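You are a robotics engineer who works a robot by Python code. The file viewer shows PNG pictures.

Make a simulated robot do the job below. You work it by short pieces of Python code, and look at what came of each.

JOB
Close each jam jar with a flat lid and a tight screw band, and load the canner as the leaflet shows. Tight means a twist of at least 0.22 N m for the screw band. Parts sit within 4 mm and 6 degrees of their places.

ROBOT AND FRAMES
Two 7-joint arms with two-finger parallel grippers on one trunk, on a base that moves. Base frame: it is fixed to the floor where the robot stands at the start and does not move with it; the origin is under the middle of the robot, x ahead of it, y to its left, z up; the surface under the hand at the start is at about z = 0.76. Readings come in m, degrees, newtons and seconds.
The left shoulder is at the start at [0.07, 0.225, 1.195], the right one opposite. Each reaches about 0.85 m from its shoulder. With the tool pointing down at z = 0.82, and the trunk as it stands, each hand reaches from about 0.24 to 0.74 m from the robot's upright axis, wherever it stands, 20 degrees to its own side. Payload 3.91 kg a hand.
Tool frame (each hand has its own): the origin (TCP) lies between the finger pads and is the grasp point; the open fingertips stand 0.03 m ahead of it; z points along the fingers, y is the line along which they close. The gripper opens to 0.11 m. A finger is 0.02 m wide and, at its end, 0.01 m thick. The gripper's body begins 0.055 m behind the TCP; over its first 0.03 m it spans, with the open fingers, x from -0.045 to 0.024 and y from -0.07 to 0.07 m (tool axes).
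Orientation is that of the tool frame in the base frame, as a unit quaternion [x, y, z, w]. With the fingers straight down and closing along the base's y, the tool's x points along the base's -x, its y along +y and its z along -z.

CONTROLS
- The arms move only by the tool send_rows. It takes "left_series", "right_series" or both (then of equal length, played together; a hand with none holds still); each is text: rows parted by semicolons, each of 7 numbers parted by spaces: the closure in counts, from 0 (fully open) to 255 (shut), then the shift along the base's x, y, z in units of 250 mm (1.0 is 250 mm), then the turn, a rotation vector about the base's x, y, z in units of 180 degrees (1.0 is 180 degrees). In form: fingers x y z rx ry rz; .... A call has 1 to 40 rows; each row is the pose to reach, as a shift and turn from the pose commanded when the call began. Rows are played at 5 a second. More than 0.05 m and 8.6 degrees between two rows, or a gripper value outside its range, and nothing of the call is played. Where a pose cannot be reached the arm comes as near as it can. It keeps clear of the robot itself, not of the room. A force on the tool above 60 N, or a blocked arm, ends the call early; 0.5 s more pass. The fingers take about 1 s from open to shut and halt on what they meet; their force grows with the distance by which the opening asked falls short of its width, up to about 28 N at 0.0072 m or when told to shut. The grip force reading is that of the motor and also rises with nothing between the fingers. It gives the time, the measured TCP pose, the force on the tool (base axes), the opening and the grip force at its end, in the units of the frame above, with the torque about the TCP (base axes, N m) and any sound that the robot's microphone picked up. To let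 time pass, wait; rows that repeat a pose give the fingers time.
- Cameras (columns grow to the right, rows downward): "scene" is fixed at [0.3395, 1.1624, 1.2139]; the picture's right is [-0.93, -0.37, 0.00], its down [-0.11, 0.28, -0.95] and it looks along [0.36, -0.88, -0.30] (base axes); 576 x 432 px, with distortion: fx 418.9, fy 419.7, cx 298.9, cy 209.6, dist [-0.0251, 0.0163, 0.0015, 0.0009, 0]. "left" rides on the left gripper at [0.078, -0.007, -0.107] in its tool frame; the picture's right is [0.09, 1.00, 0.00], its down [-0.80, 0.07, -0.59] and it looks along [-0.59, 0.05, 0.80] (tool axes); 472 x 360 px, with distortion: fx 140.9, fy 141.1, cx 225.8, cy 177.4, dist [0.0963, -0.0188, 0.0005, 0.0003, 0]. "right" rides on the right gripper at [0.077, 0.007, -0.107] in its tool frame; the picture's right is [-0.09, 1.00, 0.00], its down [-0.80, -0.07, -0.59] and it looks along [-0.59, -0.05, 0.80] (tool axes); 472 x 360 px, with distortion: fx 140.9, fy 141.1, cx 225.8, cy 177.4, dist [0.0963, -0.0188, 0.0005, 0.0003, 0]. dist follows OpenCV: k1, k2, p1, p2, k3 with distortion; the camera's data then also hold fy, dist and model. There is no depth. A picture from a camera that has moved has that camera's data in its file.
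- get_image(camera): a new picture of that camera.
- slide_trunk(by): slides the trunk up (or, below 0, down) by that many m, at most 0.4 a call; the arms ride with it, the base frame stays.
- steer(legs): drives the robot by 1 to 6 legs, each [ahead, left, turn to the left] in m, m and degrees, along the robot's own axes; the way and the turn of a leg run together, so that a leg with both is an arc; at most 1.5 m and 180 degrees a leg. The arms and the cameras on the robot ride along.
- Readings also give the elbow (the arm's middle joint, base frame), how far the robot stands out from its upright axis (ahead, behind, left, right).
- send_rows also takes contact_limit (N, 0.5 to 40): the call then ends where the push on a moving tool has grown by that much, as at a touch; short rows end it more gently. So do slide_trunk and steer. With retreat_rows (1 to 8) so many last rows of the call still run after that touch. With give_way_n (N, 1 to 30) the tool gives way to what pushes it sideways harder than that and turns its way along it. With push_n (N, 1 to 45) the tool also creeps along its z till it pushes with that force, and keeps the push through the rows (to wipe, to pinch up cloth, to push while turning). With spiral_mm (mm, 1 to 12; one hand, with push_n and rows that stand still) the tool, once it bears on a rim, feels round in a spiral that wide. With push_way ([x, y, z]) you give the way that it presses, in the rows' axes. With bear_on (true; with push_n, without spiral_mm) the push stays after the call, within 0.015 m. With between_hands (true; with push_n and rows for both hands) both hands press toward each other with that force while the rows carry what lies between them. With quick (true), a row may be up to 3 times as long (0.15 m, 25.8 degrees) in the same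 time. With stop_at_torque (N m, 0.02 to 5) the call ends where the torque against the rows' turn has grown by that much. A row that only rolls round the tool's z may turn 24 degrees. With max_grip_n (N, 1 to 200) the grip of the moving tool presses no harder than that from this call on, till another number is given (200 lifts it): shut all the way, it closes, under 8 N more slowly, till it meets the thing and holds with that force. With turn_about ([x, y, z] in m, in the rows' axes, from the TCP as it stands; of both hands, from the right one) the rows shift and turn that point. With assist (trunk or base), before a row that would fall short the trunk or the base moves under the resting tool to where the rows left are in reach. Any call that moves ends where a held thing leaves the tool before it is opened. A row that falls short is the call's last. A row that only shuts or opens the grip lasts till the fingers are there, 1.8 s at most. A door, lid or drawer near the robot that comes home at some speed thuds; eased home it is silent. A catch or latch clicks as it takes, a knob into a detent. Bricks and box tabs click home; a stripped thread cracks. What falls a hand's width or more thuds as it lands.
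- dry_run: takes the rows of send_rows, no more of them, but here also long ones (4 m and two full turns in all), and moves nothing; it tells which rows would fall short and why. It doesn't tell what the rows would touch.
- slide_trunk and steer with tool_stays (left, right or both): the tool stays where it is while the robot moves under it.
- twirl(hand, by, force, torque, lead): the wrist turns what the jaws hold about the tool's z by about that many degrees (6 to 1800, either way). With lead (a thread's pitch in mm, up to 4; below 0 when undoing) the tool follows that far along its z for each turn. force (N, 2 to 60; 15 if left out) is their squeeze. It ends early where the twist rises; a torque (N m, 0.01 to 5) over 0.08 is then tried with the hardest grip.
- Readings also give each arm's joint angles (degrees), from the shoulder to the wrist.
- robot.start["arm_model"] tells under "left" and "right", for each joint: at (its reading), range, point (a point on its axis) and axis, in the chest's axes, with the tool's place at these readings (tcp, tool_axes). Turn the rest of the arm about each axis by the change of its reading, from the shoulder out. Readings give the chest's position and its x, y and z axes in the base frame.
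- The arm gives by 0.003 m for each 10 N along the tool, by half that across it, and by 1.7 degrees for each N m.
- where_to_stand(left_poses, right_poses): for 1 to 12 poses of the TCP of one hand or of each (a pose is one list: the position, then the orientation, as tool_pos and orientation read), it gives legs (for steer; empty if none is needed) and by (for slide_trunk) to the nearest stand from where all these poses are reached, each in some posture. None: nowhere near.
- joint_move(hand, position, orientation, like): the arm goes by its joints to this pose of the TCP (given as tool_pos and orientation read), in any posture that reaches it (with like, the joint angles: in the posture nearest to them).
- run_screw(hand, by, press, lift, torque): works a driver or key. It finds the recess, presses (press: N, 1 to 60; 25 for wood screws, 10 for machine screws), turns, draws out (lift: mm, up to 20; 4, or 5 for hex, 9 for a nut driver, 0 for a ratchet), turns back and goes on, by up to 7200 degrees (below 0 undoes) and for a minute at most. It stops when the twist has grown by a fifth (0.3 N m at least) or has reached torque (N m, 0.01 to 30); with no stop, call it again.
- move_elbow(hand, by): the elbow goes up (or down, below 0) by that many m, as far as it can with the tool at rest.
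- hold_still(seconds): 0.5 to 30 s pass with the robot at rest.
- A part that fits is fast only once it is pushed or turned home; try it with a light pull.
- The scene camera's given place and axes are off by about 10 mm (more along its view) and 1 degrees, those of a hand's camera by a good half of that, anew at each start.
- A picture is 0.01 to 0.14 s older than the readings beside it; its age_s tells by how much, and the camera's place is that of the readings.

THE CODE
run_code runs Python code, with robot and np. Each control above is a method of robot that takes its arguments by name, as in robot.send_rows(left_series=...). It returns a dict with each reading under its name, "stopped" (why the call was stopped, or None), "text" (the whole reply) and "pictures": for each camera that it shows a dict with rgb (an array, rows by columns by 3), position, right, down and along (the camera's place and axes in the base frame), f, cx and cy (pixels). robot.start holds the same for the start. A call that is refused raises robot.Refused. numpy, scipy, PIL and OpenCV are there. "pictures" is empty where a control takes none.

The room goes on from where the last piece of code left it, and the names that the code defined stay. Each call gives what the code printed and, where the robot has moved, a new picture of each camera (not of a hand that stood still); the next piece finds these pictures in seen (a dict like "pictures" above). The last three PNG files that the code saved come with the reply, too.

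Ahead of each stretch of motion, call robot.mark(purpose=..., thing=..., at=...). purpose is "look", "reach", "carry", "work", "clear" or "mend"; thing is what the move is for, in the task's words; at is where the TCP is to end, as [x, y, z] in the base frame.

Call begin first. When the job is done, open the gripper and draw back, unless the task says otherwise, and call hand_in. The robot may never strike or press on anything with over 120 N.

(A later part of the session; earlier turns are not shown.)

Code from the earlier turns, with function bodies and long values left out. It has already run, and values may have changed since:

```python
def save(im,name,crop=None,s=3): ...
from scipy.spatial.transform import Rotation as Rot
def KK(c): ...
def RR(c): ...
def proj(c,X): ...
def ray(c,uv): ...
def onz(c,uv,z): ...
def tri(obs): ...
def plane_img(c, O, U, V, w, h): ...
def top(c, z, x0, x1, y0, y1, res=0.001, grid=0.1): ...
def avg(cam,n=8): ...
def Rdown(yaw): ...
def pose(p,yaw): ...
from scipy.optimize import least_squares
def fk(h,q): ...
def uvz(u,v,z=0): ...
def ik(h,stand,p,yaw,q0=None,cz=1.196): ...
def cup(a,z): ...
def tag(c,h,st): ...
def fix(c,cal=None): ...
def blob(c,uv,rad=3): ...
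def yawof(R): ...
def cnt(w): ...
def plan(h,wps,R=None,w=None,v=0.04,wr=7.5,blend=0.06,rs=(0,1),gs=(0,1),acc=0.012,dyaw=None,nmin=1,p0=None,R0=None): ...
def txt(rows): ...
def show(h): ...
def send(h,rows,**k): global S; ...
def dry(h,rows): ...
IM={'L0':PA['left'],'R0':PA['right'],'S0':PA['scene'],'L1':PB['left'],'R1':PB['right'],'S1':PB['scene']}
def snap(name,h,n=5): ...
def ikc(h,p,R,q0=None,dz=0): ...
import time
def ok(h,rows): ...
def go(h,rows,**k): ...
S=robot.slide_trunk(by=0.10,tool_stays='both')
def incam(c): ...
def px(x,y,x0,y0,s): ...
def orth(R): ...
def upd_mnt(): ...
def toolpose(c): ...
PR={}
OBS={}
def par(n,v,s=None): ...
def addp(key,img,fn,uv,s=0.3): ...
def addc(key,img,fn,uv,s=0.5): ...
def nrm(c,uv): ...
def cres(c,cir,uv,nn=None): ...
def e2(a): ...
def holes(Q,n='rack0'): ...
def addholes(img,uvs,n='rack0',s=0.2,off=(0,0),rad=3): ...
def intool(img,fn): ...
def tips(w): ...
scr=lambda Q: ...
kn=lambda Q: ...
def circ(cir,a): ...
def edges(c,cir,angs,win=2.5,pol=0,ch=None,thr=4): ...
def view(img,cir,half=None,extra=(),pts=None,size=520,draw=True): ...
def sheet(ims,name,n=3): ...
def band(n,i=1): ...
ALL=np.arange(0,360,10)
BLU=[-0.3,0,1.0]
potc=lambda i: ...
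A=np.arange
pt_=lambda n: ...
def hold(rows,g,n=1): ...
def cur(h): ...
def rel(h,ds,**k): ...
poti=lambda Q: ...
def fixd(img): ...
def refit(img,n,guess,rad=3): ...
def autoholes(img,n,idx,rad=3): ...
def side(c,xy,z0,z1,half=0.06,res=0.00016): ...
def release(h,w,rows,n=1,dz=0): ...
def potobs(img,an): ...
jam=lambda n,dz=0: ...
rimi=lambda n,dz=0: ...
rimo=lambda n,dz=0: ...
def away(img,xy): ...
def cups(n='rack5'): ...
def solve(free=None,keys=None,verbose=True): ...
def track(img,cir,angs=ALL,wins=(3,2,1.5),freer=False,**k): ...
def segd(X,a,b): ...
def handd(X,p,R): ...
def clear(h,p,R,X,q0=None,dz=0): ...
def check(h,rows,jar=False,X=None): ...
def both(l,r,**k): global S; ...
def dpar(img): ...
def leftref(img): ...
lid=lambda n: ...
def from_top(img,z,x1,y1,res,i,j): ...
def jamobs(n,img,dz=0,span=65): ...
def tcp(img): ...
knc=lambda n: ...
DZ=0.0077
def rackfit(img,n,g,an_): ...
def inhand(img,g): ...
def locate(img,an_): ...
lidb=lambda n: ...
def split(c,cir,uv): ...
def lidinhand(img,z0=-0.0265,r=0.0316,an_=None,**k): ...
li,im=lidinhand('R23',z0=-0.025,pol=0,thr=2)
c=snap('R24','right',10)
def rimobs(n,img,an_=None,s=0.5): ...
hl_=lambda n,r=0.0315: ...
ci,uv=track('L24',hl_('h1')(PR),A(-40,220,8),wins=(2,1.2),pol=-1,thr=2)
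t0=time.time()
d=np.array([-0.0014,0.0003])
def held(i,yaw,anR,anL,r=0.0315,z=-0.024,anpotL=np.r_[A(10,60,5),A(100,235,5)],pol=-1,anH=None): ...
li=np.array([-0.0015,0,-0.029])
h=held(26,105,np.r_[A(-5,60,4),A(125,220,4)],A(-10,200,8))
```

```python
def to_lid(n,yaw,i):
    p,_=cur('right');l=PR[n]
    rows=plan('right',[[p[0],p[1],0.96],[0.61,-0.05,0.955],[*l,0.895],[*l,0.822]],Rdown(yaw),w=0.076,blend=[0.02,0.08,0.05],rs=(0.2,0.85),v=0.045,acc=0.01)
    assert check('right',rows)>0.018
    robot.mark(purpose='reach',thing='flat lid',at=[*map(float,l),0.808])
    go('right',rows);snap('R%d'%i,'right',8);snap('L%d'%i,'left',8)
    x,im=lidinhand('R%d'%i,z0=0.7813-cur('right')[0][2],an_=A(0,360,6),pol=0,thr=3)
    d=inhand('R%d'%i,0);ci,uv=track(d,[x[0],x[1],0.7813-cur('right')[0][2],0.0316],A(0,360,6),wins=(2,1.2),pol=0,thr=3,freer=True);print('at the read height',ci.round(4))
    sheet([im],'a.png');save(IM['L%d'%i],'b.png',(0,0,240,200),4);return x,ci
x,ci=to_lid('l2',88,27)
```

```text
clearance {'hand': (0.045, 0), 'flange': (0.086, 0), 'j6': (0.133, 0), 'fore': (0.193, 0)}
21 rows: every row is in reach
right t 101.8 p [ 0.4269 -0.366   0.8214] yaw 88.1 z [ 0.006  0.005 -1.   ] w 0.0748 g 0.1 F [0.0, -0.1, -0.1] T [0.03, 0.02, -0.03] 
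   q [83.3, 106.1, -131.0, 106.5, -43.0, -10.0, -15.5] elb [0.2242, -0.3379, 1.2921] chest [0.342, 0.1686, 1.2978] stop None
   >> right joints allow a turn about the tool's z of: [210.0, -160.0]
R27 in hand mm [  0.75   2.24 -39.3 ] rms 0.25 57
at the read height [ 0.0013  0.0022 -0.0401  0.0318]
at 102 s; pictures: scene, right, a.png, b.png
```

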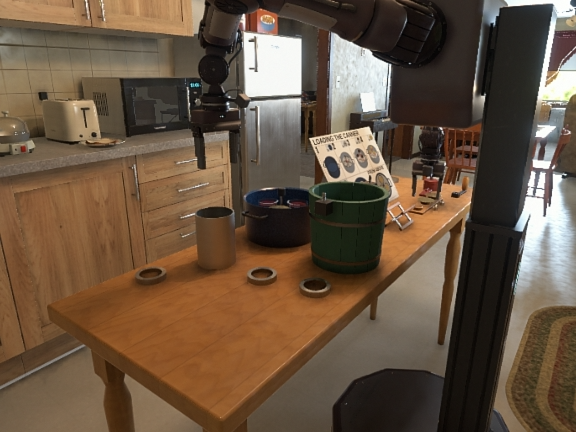

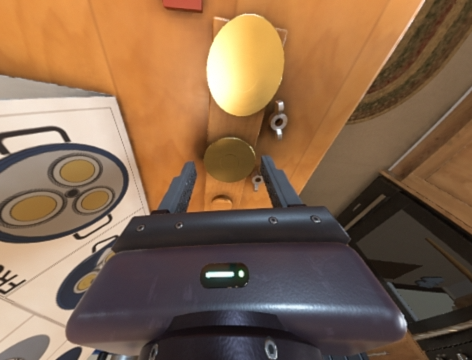

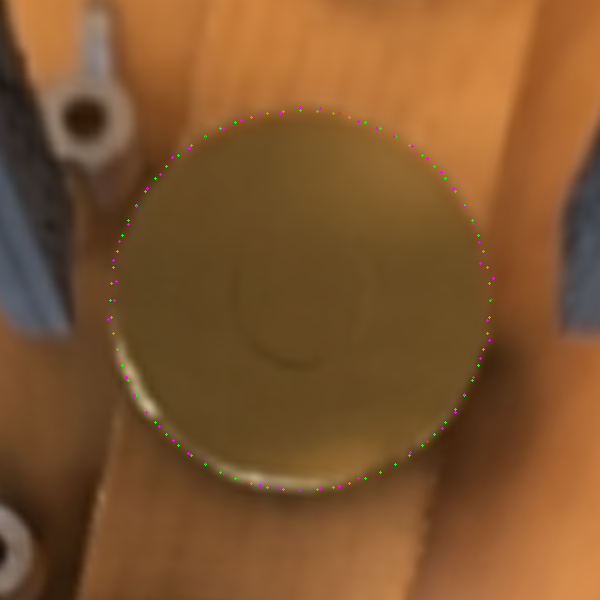

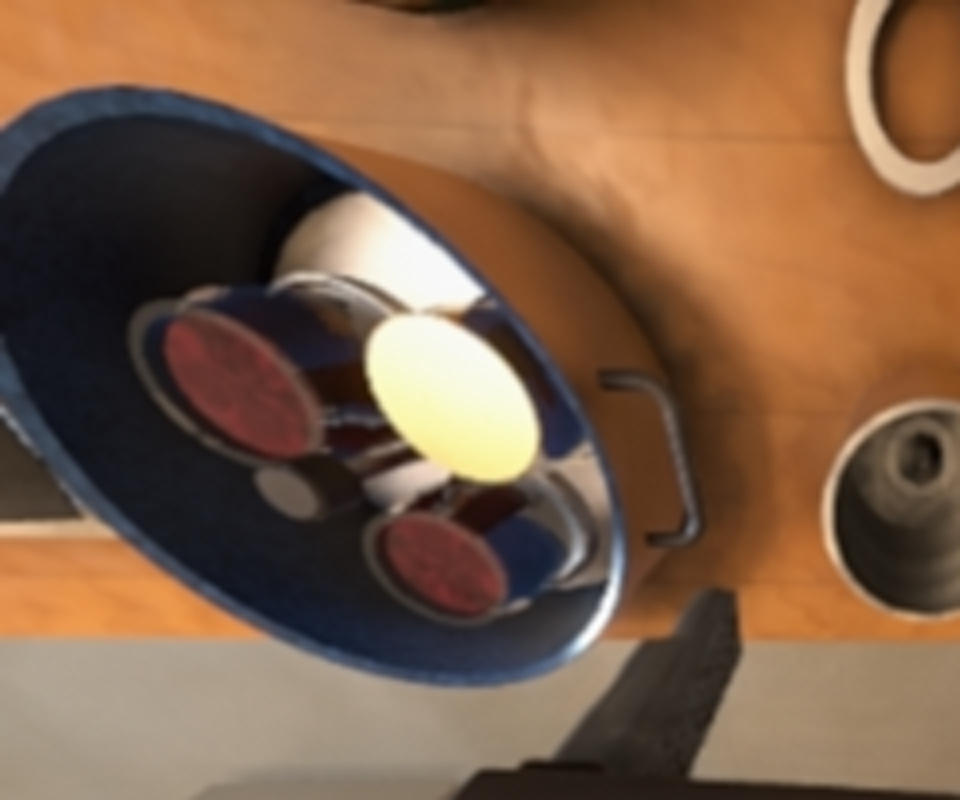

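```python
def Rz(a): return Rot.from_euler('z',a,degrees=True)
def pinch(x,yaw,i):
    d=Rz(yaw).apply([x[0],x[1],0])[:2]*0.85
    rows=hold(rel('right',[[*d,-0.005],[*d,x[2]+0.027]],R=Rdown(yaw),v=0.005,acc=0.003,blend=0.003),255)
    go('right',rows,max_grip_n=12)
    c=snap('R%d'%i,'right',8);save(c,'a.png',(140,100,320,220),6)
    li,im=lidinhand('R%d'%i,z0=-0.026,pol=0,thr=2);sheet([im],'b.png');return li
li=pinch(np.array([0.001,0.0022,-0.0397]),88,28)
```

```text
5 rows: every row is in reach
right t 104.1 p [ 0.4252 -0.3626  0.809 ] yaw 88.1 z [-0.004 -0.004 -1.   ] w 0.0622 g 10.9 F [0.2, 0.3, 2.5] T [0.03, -0.06, -0.01] 
   q [73.3, 101.6, -126.5, 105.6, -37.6, -9.3, -12.5] elb [0.2466, -0.3468, 1.3003] chest [0.3418, 0.169, 1.2983] stop None
   >> right joints allow a turn about the tool's z of: [190.0, -160.0]
R28 in hand mm [ -1.45   0.11 -26.72] rms 0.19 43
at 104 s; pictures: scene, right, a.png, b.png
```

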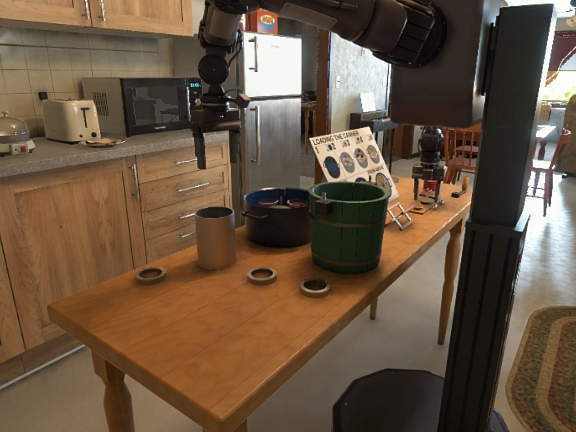

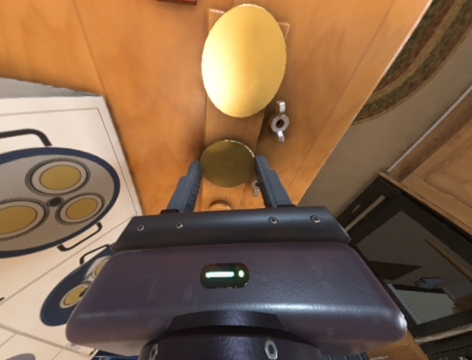

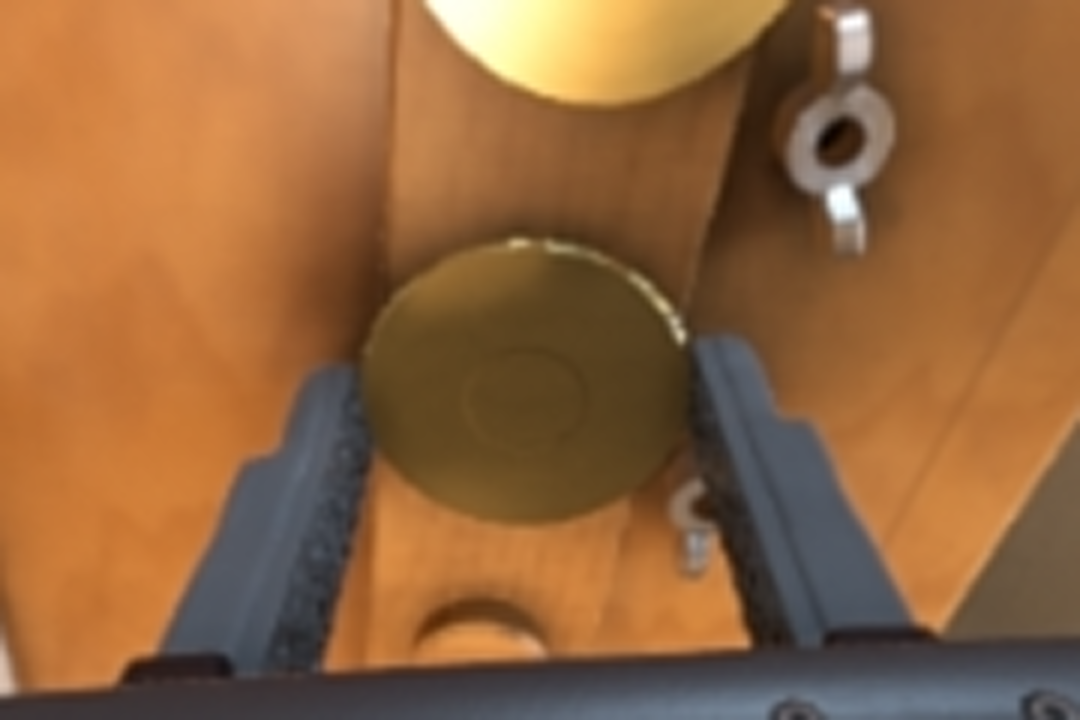

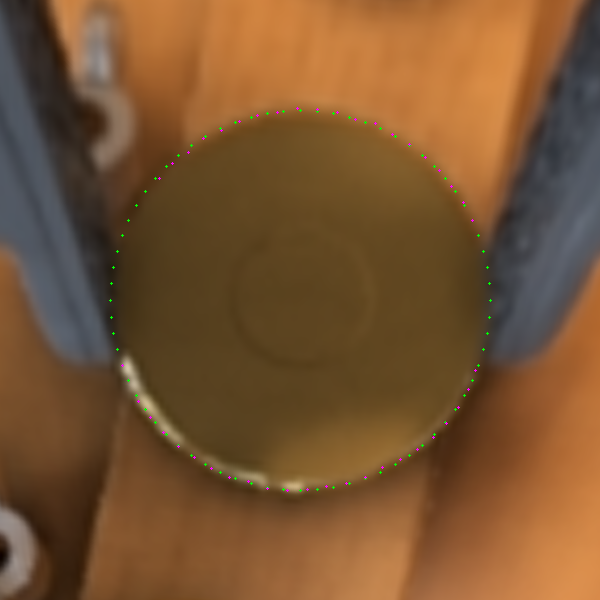

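```python
def carry_lid(j,yaw):
    p,_=cur('right');tg=PR[j]-Rz(yaw).apply(li)[:2]
    rows=plan('right',[[p[0]+.002,p[1]+.002,0.885],[0.52,-0.19,0.93],[0.62,-0.04,0.96],[*tg,0.96],[*tg,0.90]],Rdown(yaw),blend=[0.06,0.08,0.08,0.025],rs=(0.2,0.85),v=0.037,acc=0.008)
    assert check('right',rows)>0.02
    robot.mark(purpose='carry',thing='flat lid',at=[*map(float,tg),0.886])
    go('right',rows)
carry_lid('jBk',-10)
anB=np.r_[A(10,55,4),A(96,110,4),A(-140,-125,4),A(-80,-35,4)]
h=held(29,-10,anB,A(110,250,8));print(h[:2]-PR['jBk'])
save(IM['R29'],'a.png',(60,0,400,220),4);save(IM['L29'],'b.png',(0,40,200,200),5)
```

```text
clearance {'hand': (0.018, 16), 'flange': (0.082, 17), 'j6': (0.121, 17), 'fore': (0.149, 24)}
Traceback (most recent call last):
  File "code56", line 8, in <module>
    carry_lid('jBk',-10)
    ~~~~~~~~~^^^^^^^^^^^
  File "code56", line 5, in carry_lid
    assert check('right',rows)>0.02
           ^^^^^^^^^^^^^^^^^^^^^^^^
AssertionError
at 104 s; pictures: none, as the robot has not moved
```

```python
def carry_lid(j,yaw):
    p,_=cur('right');tg=PR[j]-Rz(yaw).apply(li)[:2]
    rows=plan('right',[[p[0]+.002,p[1]+.002,0.885],[0.53,-0.19,0.94],[0.67,-0.02,0.965],[*tg,0.96],[*tg,0.90]],Rdown(yaw),blend=[0.06,0.08,0.08,0.025],rs=(0.3,0.9),v=0.037,acc=0.008)
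    assert check('right',rows)>0.02
    robot.mark(purpose='carry',thing='flat lid',at=[*map(float,tg),0.886])
    go('right',rows)
carry_lid('jBk',-10)
anB=np.r_[A(10,55,4),A(96,110,4),A(-140,-125,4),A(-80,-35,4)]
h=held(29,-10,anB,A(110,250,8));print(h[:2]-PR['jBk'])
save(IM['R29'],'a.png',(60,0,400,220),4);save(IM['L29'],'b.png',(0,40,200,200),5)
```

```text
clearance {'hand': (0.009, 16), 'flange': (0.078, 17), 'j6': (0.12, 17), 'fore': (0.149, 25)}
Traceback (most recent call last):
  File "code57", line 8, in <module>
    carry_lid('jBk',-10)
    ~~~~~~~~~^^^^^^^^^^^
  File "code57", line 5, in carry_lid
    assert check('right',rows)>0.02
           ^^^^^^^^^^^^^^^^^^^^^^^^
AssertionError
at 104 s; pictures: none, as the robot has not moved
```

```python
def carry_lid(j,yaw):
    p,_=cur('right');tg=PR[j]-Rz(yaw).apply(li)[:2]
    rows=plan('right',[[p[0]+.002,p[1]+.002,0.885],[0.52,-0.18,0.94],[0.68,0.045,0.965],[*tg,0.96],[*tg,0.90]],Rdown(yaw),blend=[0.06,0.08,0.06,0.025],rs=(0.25,0.9),v=0.037,acc=0.008)
    assert check('right',rows)>0.02
    robot.mark(purpose='carry',thing='flat lid',at=[*map(float,tg),0.886])
    go('right',rows)
carry_lid('jBk',-10)
anB=np.r_[A(10,55,4),A(96,110,4),A(-140,-125,4),A(-80,-35,4)]
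h=held(29,-10,anB,A(110,250,8));print(h[:2]-PR['jBk'])
save(IM['R29'],'a.png',(60,0,400,220),4);save(IM['L29'],'b.png',(0,40,200,200),5)
```

```text
clearance {'hand': (0.041, 16), 'flange': (0.112, 18), 'j6': (0.145, 18), 'fore': (0.15, 24)}
25 rows: every row is in reach
right t 110.3 p [0.8531 0.0953 0.9012] yaw -9.8 z [-0.002  0.001 -1.   ] w 0.0621 g 10.5 F [-0.1, 0.2, 0.3] T [-0.01, 0.01, 0.0] 
   q [85.7, -3.7, -112.5, 60.0, -68.3, 7.0, 153.1] elb [0.6557, -0.0925, 1.2679] chest [0.3461, 0.1702, 1.2989] stop None
   >> right joints allow a turn about the tool's z of: [30.0, -350.0]
h29 [0.8522 0.0955 0.8745] +- [0.2 0.2 0.3]
dR29 [ 0.001  -0.0001 -0.0002] +- [0.2 0.1 0.1]
dL29 [-0.002  -0.0005  0.0008] +- [0.1 0.1 0.2]
{'potoL29': 0.32, 'canL29': 0.12, 'b2L29': 0.13, 'b3L29': 0.13, 'potoR29': 0.18, 'h29R': 0.23, 'h29L': 0.17}
tcp [0.8536 0.0953 0.9007]
[-0.00101398 -0.00115611]
at 110 s; pictures: scene, right, a.png, b.png
```

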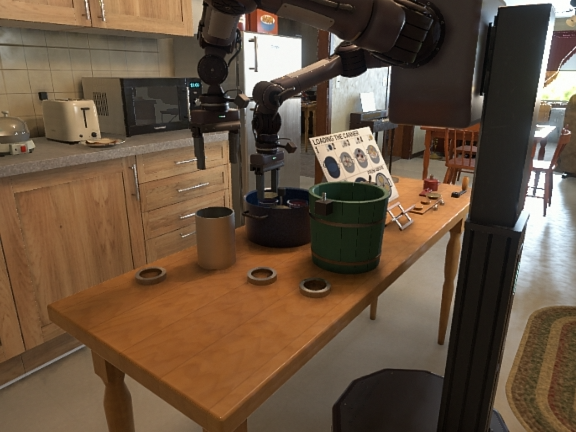

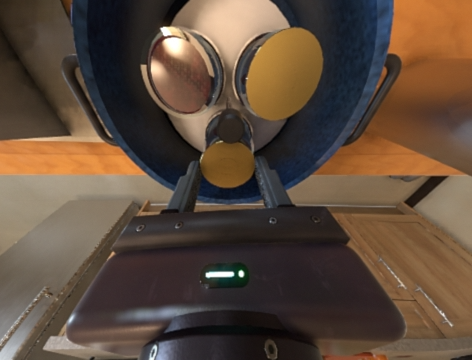

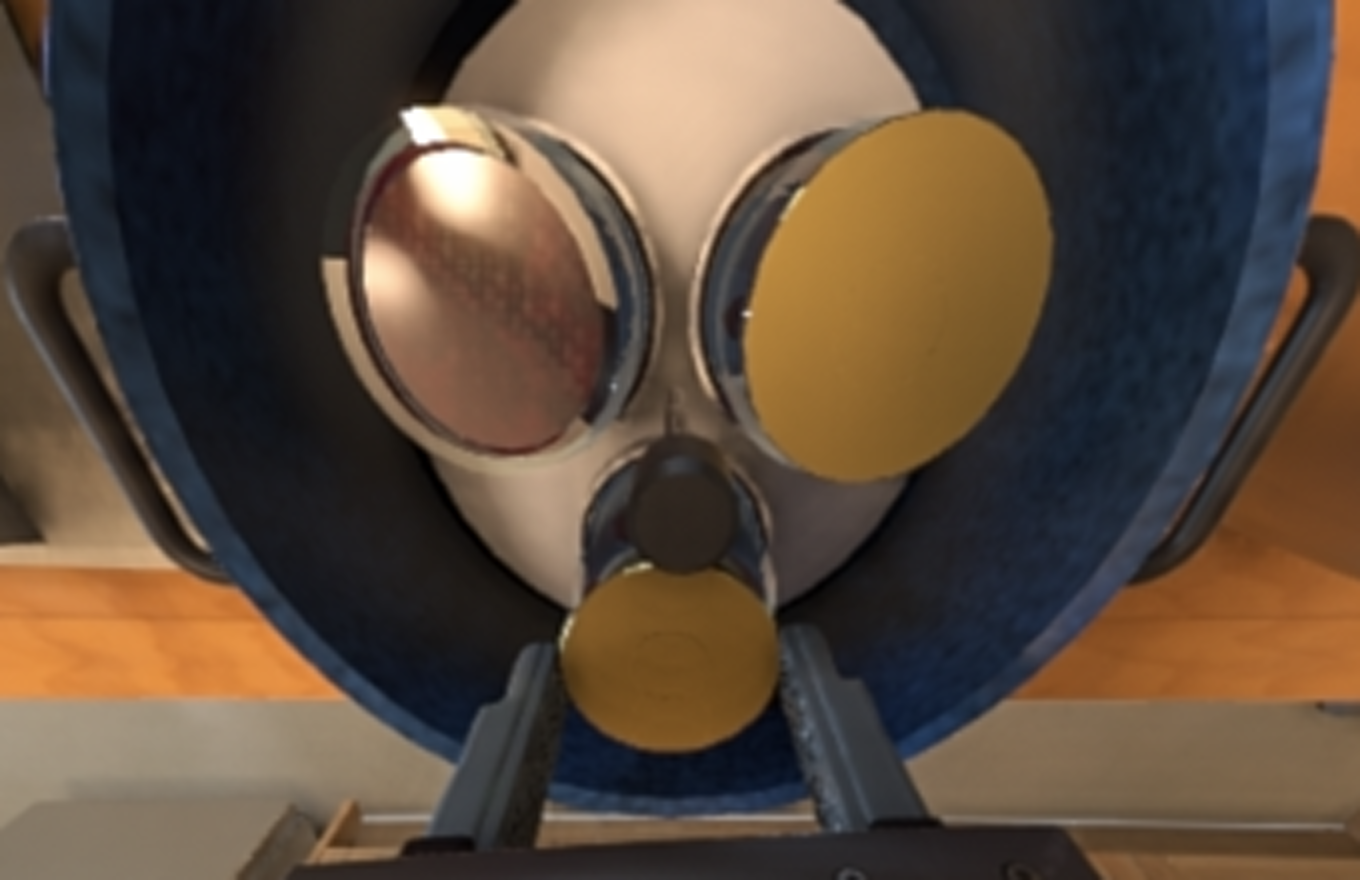

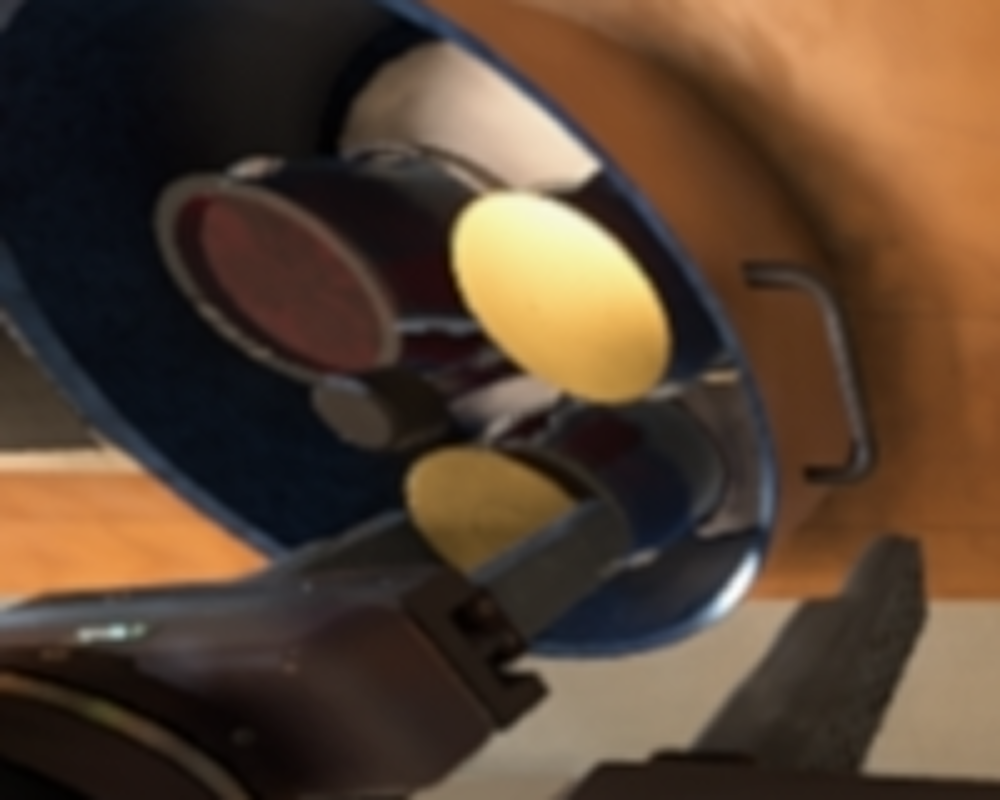

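```python
d=-(h[:2]-PR['jBk'])*0.9
send('right',rel('right',[[*d,-0.004],[*d,-0.022]],v=0.002,acc=0.002,blend=0.002),contact_limit=2.5)
h=held(30,-10,anB,A(130,250,8));e=h[:2]-PR['jBk'];print(e)
if np.linalg.norm(e)<0.0014 and h[2]<0.864:
    robot.mark(purpose='clear',thing='flat lid',at=[*map(float,cur('right')[0])])
    send('right',np.array([[cnt(0.072),0,0,0,0,0,0]]));li[2]=-0.0295
    h=held(31,-10,anB,A(130,250,8));print(h[:2]-PR['jBk']);save(IM['R31'],'a.png',(140,100,320,220),6)
```

```text
right t 113.1 p [0.8543 0.0966 0.8843] yaw -9.7 z [-0.002  0.002 -1.   ] w 0.0621 g 10.4 F [-0.5, -0.1, -0.4] T [-0.03, -0.01, -0.01] 
   q [83.7, -4.8, -113.3, 57.5, -67.1, 6.5, 152.0] elb [0.6535, -0.0846, 1.2583] chest [0.3463, 0.1704, 1.2988] stop stopped in row 12 (right hand): the force on the tool changed by as much as was asked; the commanded pose now lies on the row's line, as far along as the tool got
   >> right joints allow a turn about the tool's z of: [40.0, -350.0]
   >> stopped in row 12 (right hand): the force on the tool changed by as much as was asked; the commanded pose now lies on the row's line, as far along as the tool got
h30 [0.853  0.0968 0.8577] +- [0.2 0.2 0.3]
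dR30 [-0.0008 -0.0006  0.0007] +- [0.2 0.1 0.1]
dL30 [-0.0018 -0.0005  0.0004] +- [0.1 0.1 0.2]
{'potoL30': 0.31, 'canL30': 0.16, 'b2L30': 0.13, 'b3L30': 0.11, 'potoR30': 0.16, 'h30R': 0.24, 'h30L': 0.35}
tcp [0.854  0.0965 0.8842]
[-0.00022451  0.00014429]
right t 113.9 p [0.8534 0.097  0.8843] yaw -9.7 z [-0.001 -0.007 -1.   ] w 0.0716 g 0.0 F [0.4, -0.4, 0.2] T [-0.02, 0.02, -0.01] 
   q [83.7, -5.1, -113.4, 57.4, -67.4, 6.2, 152.2] elb [0.6573, -0.0842, 1.2582] chest [0.3462, 0.1704, 1.2989] stop None
   >> right joints allow a turn about the tool's z of: [40.0, -350.0]
h31 [0.8531 0.0964 0.8573] +- [0.2 0.2 0.3]
dR31 [ 0.0002 -0.0008  0.0008] +- [0.2 0.1 0.1]
dL31 [-0.002  -0.0004  0.0004] +- [0.1 0.1 0.2]
{'potoL31': 0.33, 'canL31': 0.13, 'b2L31': 0.12, 'b3L31': 0.11, 'potoR31': 0.24, 'h31R': 0.48, 'h31L': 0.27}
tcp [0.8536 0.0967 0.8843]
[-0.00015066 -0.00021809]
at 114 s; pictures: scene, right, a.png
```

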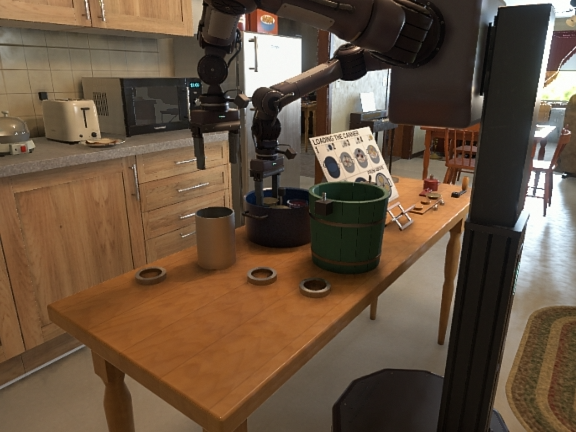

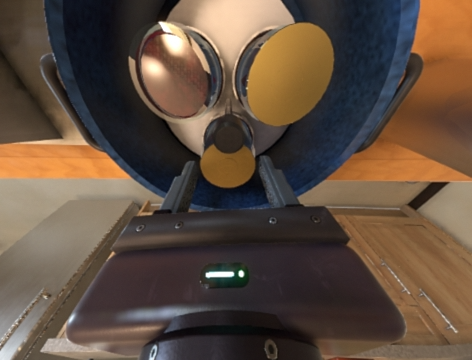

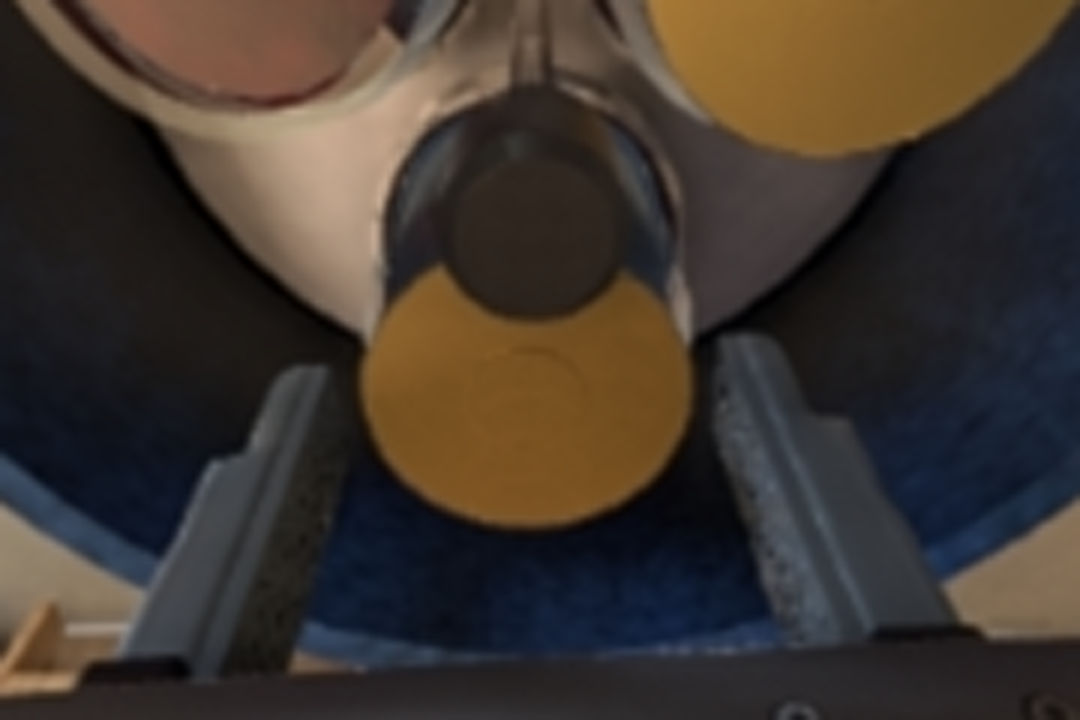

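```python
def to_lid(n,yaw,i):
    p,_=cur('right');l=PR[n]
    rows=plan('right',[[p[0],p[1],0.962],[0.68,0.045,0.965],[0.52,-0.18,0.93],[*l,0.875],[*l,0.822]],Rdown(yaw),w=0.076,blend=[0.02,0.06,0.08,0.04],rs=(0.12,0.8),v=0.045,acc=0.01)
    assert check('right',rows)>0.018
    robot.mark(purpose='reach',thing='flat lid',at=[*map(float,l),0.808])
    go('right',rows);snap('R%d'%i,'right',8);snap('L%d'%i,'left',8)
    x,im=lidinhand('R%d'%i,z0=0.7813-cur('right')[0][2],an_=A(0,360,6),pol=0,thr=3)
    d=inhand('R%d'%i,0);ci,uv=track(d,[x[0],x[1],0.7813-cur('right')[0][2],0.0316],A(0,360,6),wins=(2,1.2),pol=0,thr=3,freer=True);print('at the read height',ci.round(4))
    sheet([im],'a.png');save(IM['L%d'%i],'b.png',(0,0,240,200),4);return x,ci
x,ci=to_lid('l3',88,32)
```

```text
clearance {'hand': (0.044, 6), 'flange': (0.113, 5), 'j6': (0.145, 0), 'fore': (0.157, 0)}
23 rows: every row is in reach
right t 119.6 p [ 0.4061 -0.4478  0.8206] yaw 87.7 z [-0.003  0.002 -1.   ] w 0.0749 g 0.1 F [-0.6, -0.3, -0.6] T [-0.02, 0.01, -0.02] 
   q [84.3, 103.9, -130.6, 91.1, -43.9, 0.6, -23.4] elb [0.2388, -0.3398, 1.2932] chest [0.3419, 0.1678, 1.2996] stop None
   >> right joints allow a turn about the tool's z of: [220.0, -150.0]
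R32 in hand mm [  0.57   2.57 -38.28] rms 0.26 48
at the read height [ 0.0012  0.0025 -0.0393  0.0318]
at 120 s; pictures: scene, right, a.png, b.png
```

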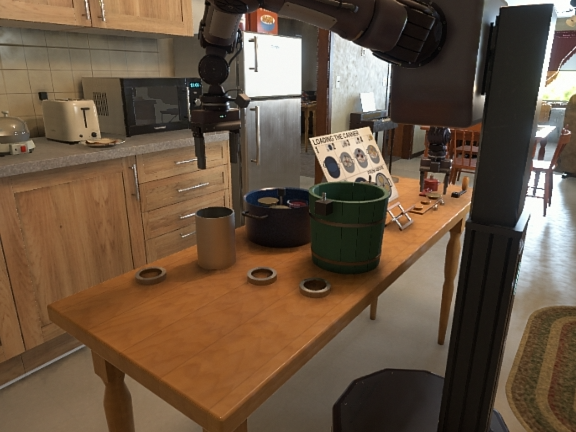

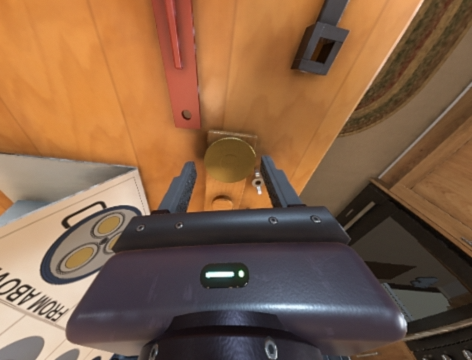

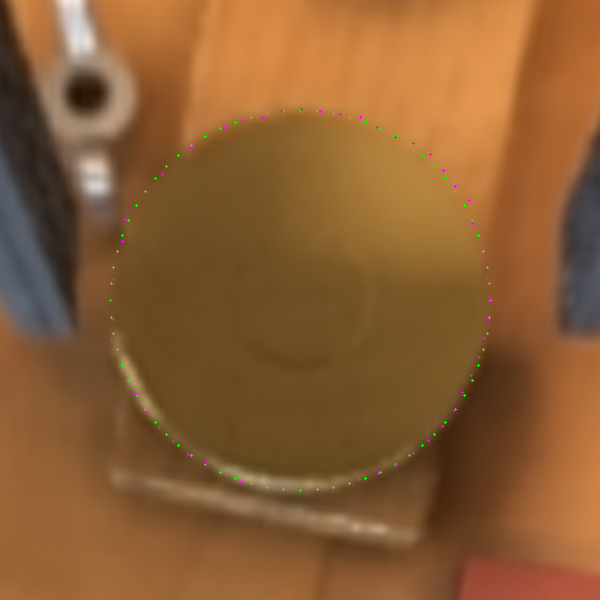

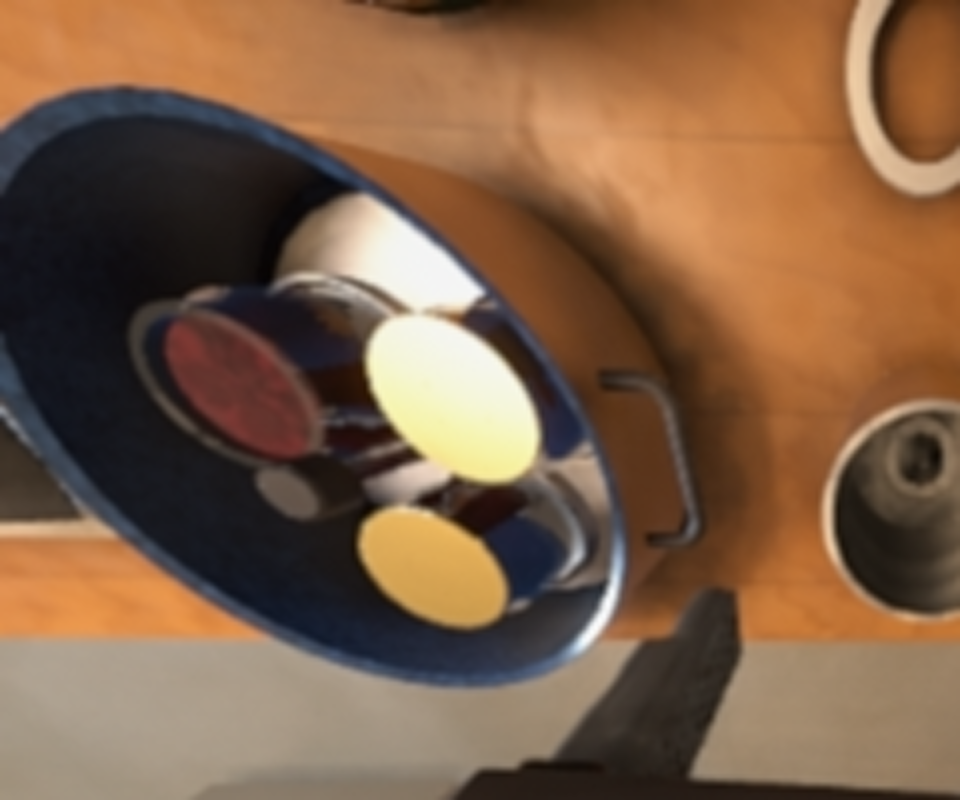

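```python
li=pinch(np.array([0.0005,0.0025,-0.0388]),88,33)
assert abs(S['right_width']-0.062)<0.001 and -0.0283<li[2]<-0.022 and abs(li[0])<0.004
carry_lid('jR',45)
anRt=np.r_[A(140,235,4),A(275,310,4)]
h=held(34,45,anRt,np.r_[A(-30,100,8)]);print(h[:2]-PR['jR'])
save(IM['R34'],'a.png',(60,0,400,220),4);save(IM['L34'],'b.png',(0,20,200,180),5)
```

```text
5 rows: every row is in reach
right t 121.8 p [ 0.4034 -0.4465  0.8096] yaw 88.2 z [-0.005 -0.001 -1.   ] w 0.0616 g 10.3 F [-0.4, -0.8, -0.1] T [-0.03, -0.01, -0.04] 
   q [78.4, 101.3, -129.5, 90.3, -39.2, 1.9, -21.7] elb [0.2505, -0.3471, 1.2966] chest [0.342, 0.1679, 1.2995] stop None
   >> right joints allow a turn about the tool's z of: [230.0, -150.0]
R33 in hand mm [ -0.42  -0.02 -26.49] rms 0.28 36
clearance {'hand': (0.041, 19), 'flange': (0.103, 24), 'j6': (0.114, 24), 'fore': (0.14, 24)}
25 rows: every row is in reach
right t 127.8 p [0.7668 0.0751 0.8996] yaw 44.8 z [-0.002 -0.004 -1.   ] w 0.0616 g 10.2 F [-0.3, 0.0, -0.5] T [0.02, 0.02, -0.01] 
   q [88.7, 8.5, -114.4, 88.1, -65.5, -0.7, 112.3] elb [0.6458, -0.1574, 1.2852] chest [0.346, 0.1699, 1.3011] stop None
   >> right joints allow a turn about the tool's z of: [70.0, -300.0]
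h34 [0.7669 0.0748 0.8737] +- [0.2 0.2 0.3]
dR34 [ 0.0007  0.0002 -0.0001] +- [0.1 0.1 0.2]
dL34 [-0.0009 -0.0016 -0.0001] +- [0.1 0.1 0.3]
{'potoL34': 0.45, 'canL34': 0.13, 'b2L34': 0.11, 'b3L34': 0.15, 'potoR34': 0.16, 'h34R': 0.25, 'h34L': 0.33}
tcp [0.7672 0.0751 0.9   ]
[0.00015225 0.00102781]
at 128 s; pictures: scene, right, a.png, b.png
```

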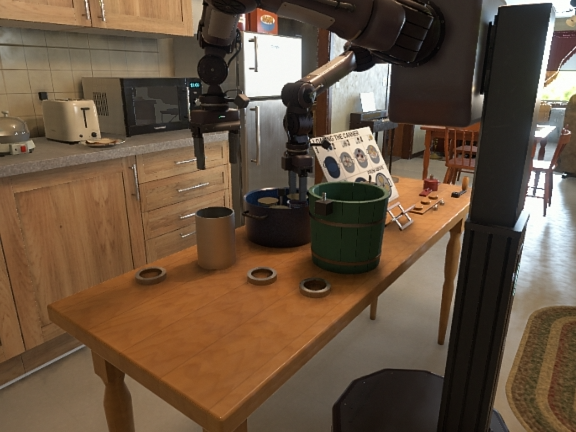

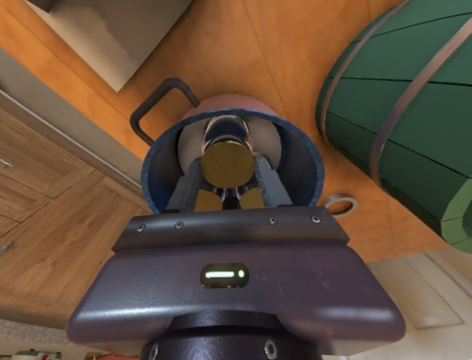

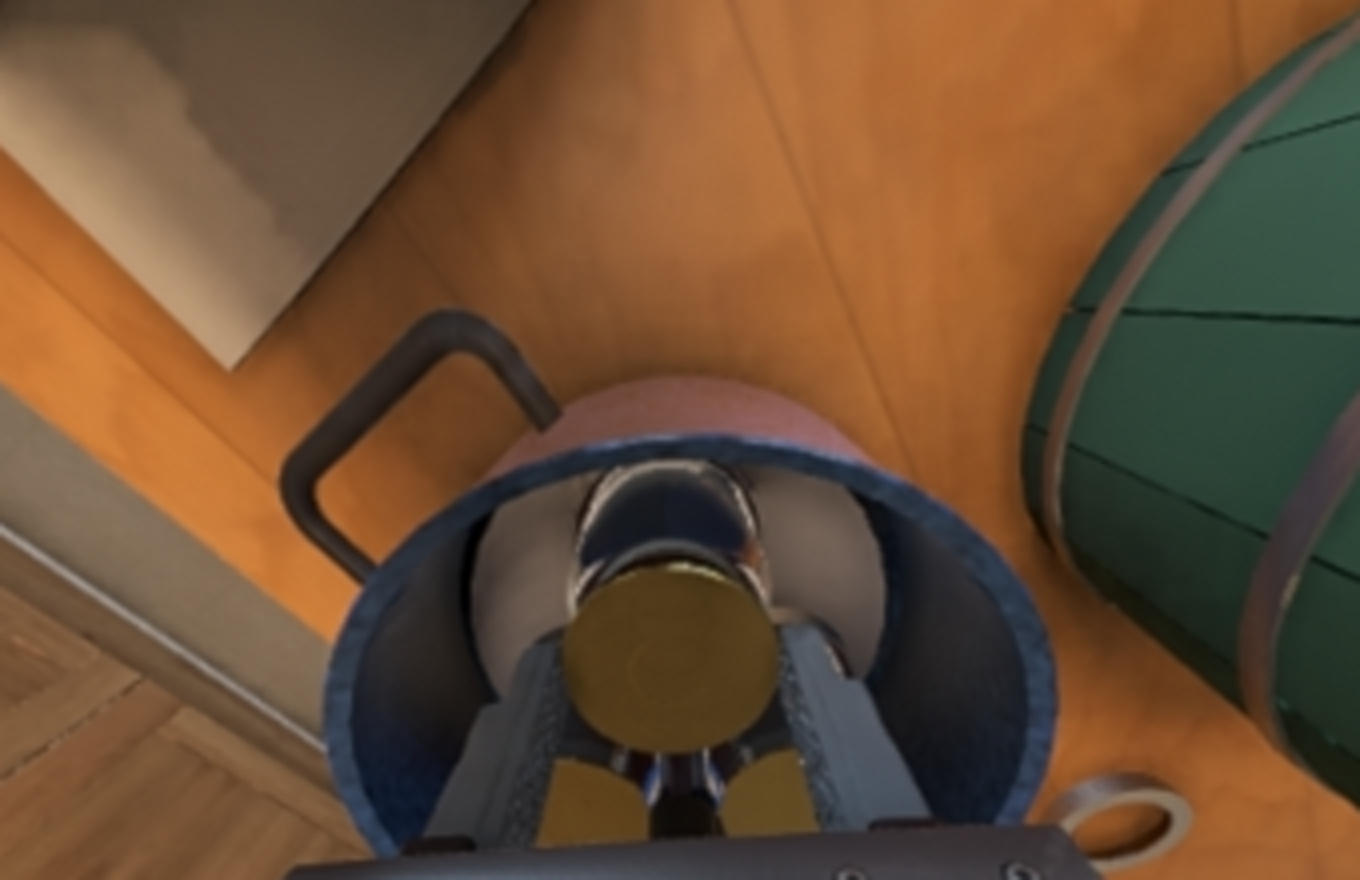

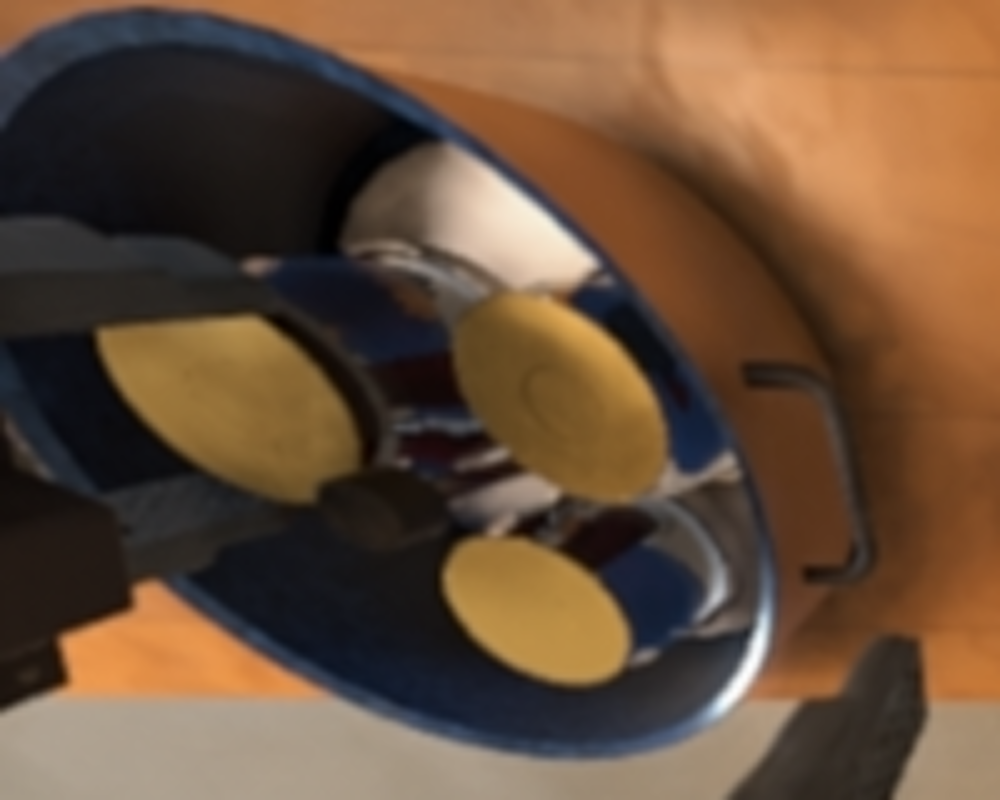

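```python
d=-(h[:2]-PR['jR'])*0.9
send('right',rel('right',[[*d,-0.004],[*d,-0.022]],v=0.002,acc=0.002,blend=0.002),contact_limit=2.5)
anL=np.r_[A(30,100,8),A(-150,-10,8)]
h=held(35,45,anRt,anL);e=h[:2]-PR['jR'];print(e)
if np.linalg.norm(e)<0.0012 and h[2]<0.864:
    robot.mark(purpose='clear',thing='flat lid',at=[*map(float,cur('right')[0])])
    send('right',np.array([[cnt(0.072),0,0,0,0,0,0]]));li[2]=-0.028
    h=held(36,45,anRt,anL);print(h[:2]-PR['jR']);save(IM['R36'],'a.png',(140,100,320,220),6)
```

```text
right t 130.2 p [0.7659 0.0738 0.8863] yaw 44.9 z [-0.004 -0.004 -1.   ] w 0.0616 g 10.4 F [0.9, 0.1, -0.4] T [-0.01, 0.01, -0.02] 
   q [87.2, 8.2, -115.1, 86.9, -64.5, -1.6, 111.4] elb [0.6445, -0.1548, 1.2742] chest [0.3461, 0.17, 1.3011] stop stopped in row 9 (right hand): the force on the tool changed by as much as was asked; the commanded pose now lies on the row's line, as far along as the tool got
   >> right joints allow a turn about the tool's z of: [70.0, -300.0]
   >> stopped in row 9 (right hand): the force on the tool changed by as much as was asked; the commanded pose now lies on the row's line, as far along as the tool got
h35 [0.7662 0.0736 0.861 ] +- [0.2 0.2 0.2]
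dR35 [0.0006 0.0002 0.0007] +- [0.1 0.1 0.2]
dL35 [-0.0008 -0.0017 -0.0003] +- [0.1 0.1 0.3]
{'potoL35': 0.46, 'canL35': 0.14, 'b2L35': 0.14, 'b3L35': 0.17, 'potoR35': 0.19, 'h35R': 0.31, 'h35L': 0.4}
tcp [0.7666 0.0738 0.8871]
[-0.0005543  -0.00023896]
right t 131.0 p [0.7655 0.0739 0.8859] yaw 44.9 z [-0.005 -0.004 -1.   ] w 0.0716 g 0.0 F [0.1, -0.6, 0.0] T [0.05, 0.04, 0.01] 
   q [87.2, 8.2, -115.1, 86.8, -64.6, -1.6, 111.4] elb [0.6445, -0.1548, 1.2742] chest [0.346, 0.1699, 1.3011] stop None
   >> right joints allow a turn about the tool's z of: [70.0, -300.0]
h36 [0.7655 0.0732 0.8581] +- [0.2 0.2 0.2]
dR36 [0.0007 0.0002 0.0008] +- [0.1 0.1 0.2]
dL36 [-0.0009 -0.0017 -0.0001] +- [0.1 0.1 0.3]
{'potoL36': 0.46, 'canL36': 0.12, 'b2L36': 0.12, 'b3L36': 0.14, 'potoR36': 0.2, 'h36R': 0.24, 'h36L': 0.31}
tcp [0.7662 0.074  0.8868]
[-0.00126231 -0.00059901]
at 131 s; pictures: scene, right, a.png
```

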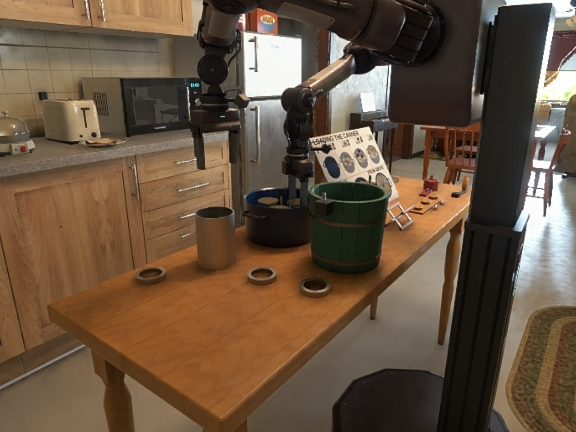

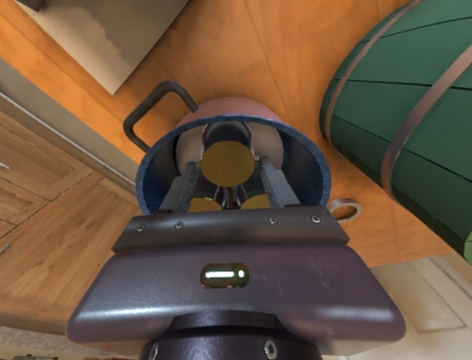

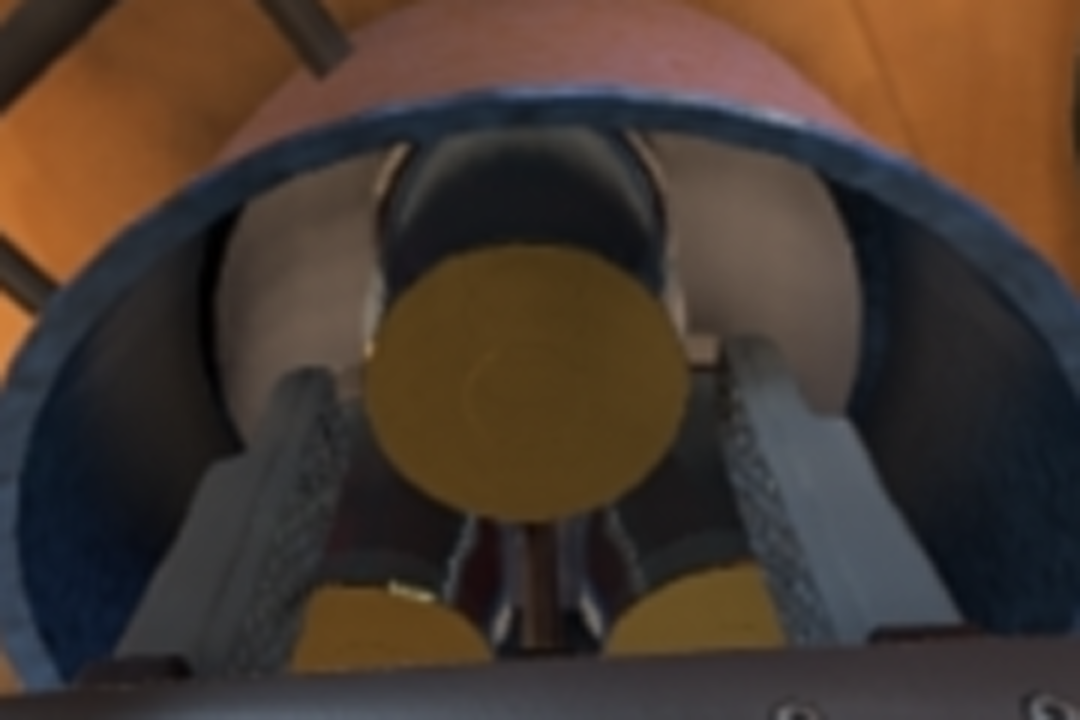

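```python
rrows=plan('right',[[0.766,0.074,0.96],[0.695,-0.07,1.05]],Rdown(-10),blend=0.035,rs=(0.25,1),v=0.03,acc=0.008)
b2=PR['b2']
lrows=plan('left',[[0.76,0.40,0.96],[*b2,0.90],[*b2,0.815]],Rdown(-65),w=0.086,blend=0.05,rs=(0,0.7),v=0.035,acc=0.008)
assert check('left',lrows)>0.02 and check('right',rrows)>0.02
robot.mark(purpose='reach',thing='screw band',at=[*map(float,b2),0.7905])
both(lrows,rrows)
c=snap('L37','left',10);snap('R37','right',10);snap('S37','scene',8);save(c,'a.png',(140,90,320,220),6);save(IM['R37'],'b.png',(230,20,460,220),5)
def bandinhand(img,z0,anO=None,anI=A(0,360,6),ch=BLU,pol=1,xy=(0,0)):
    d=inhand(img,0);anO=A(-80,81,6) if anO is None else anO
    ci,uv=track(d,[*xy,z0,0.0251],anI,wins=(3,2,1.2),freer=True,pol=pol,ch=ch,thr=2)
    co,uo=track(d,[ci[0],ci[1],z0,ci[3]*0.0355/0.0251],anO,wins=(1.5,1.2),freer=True,pol=-pol,ch=ch,thr=2)
    x=least_squares(lambda x:np.r_[cres(d,[*x/1e3,0.0251],uv),cres(d,[*x/1e3,0.0355],uo)],ci[:3]*1e3,loss='soft_l1',f_scale=.3);print(img,'band in hand mm',x.x.round(2),'rms',np.sqrt((x.fun**2).mean()).round(2),len(uv),len(uo),'at z0',(ci*1e3).round(2))
    return x.x/1e3,view(d,[*x.x/1e3,0.0355],0.05,pts=np.vstack([uv,uo]),size=600)
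x,im=bandinhand('L37',PR['bandg'][0]-cur('left')[0][2]);sheet([im],'c.png');print(PR['bandg'])
```

```text
clearance {'hand': (0.044, 11), 'flange': (0.067, 11), 'j6': (0.085, 11), 'fore': (0.145, 11)}
clearance {'hand': (0.015, 7), 'flange': (0.091, 7), 'j6': (0.112, 0), 'fore': (0.146, 0)}
Traceback (most recent call last):
  File "code63", line 5, in <module>
    assert check('left',lrows)>0.02 and check('right',rrows)>0.02
           ^^^^^^^^^^^^^^^^^^^^^^^^^^^^^^^^^^^^^^^^^^^^^^^^^^^^^^
AssertionError
at 131 s; pictures: none, as the robot has not moved
```

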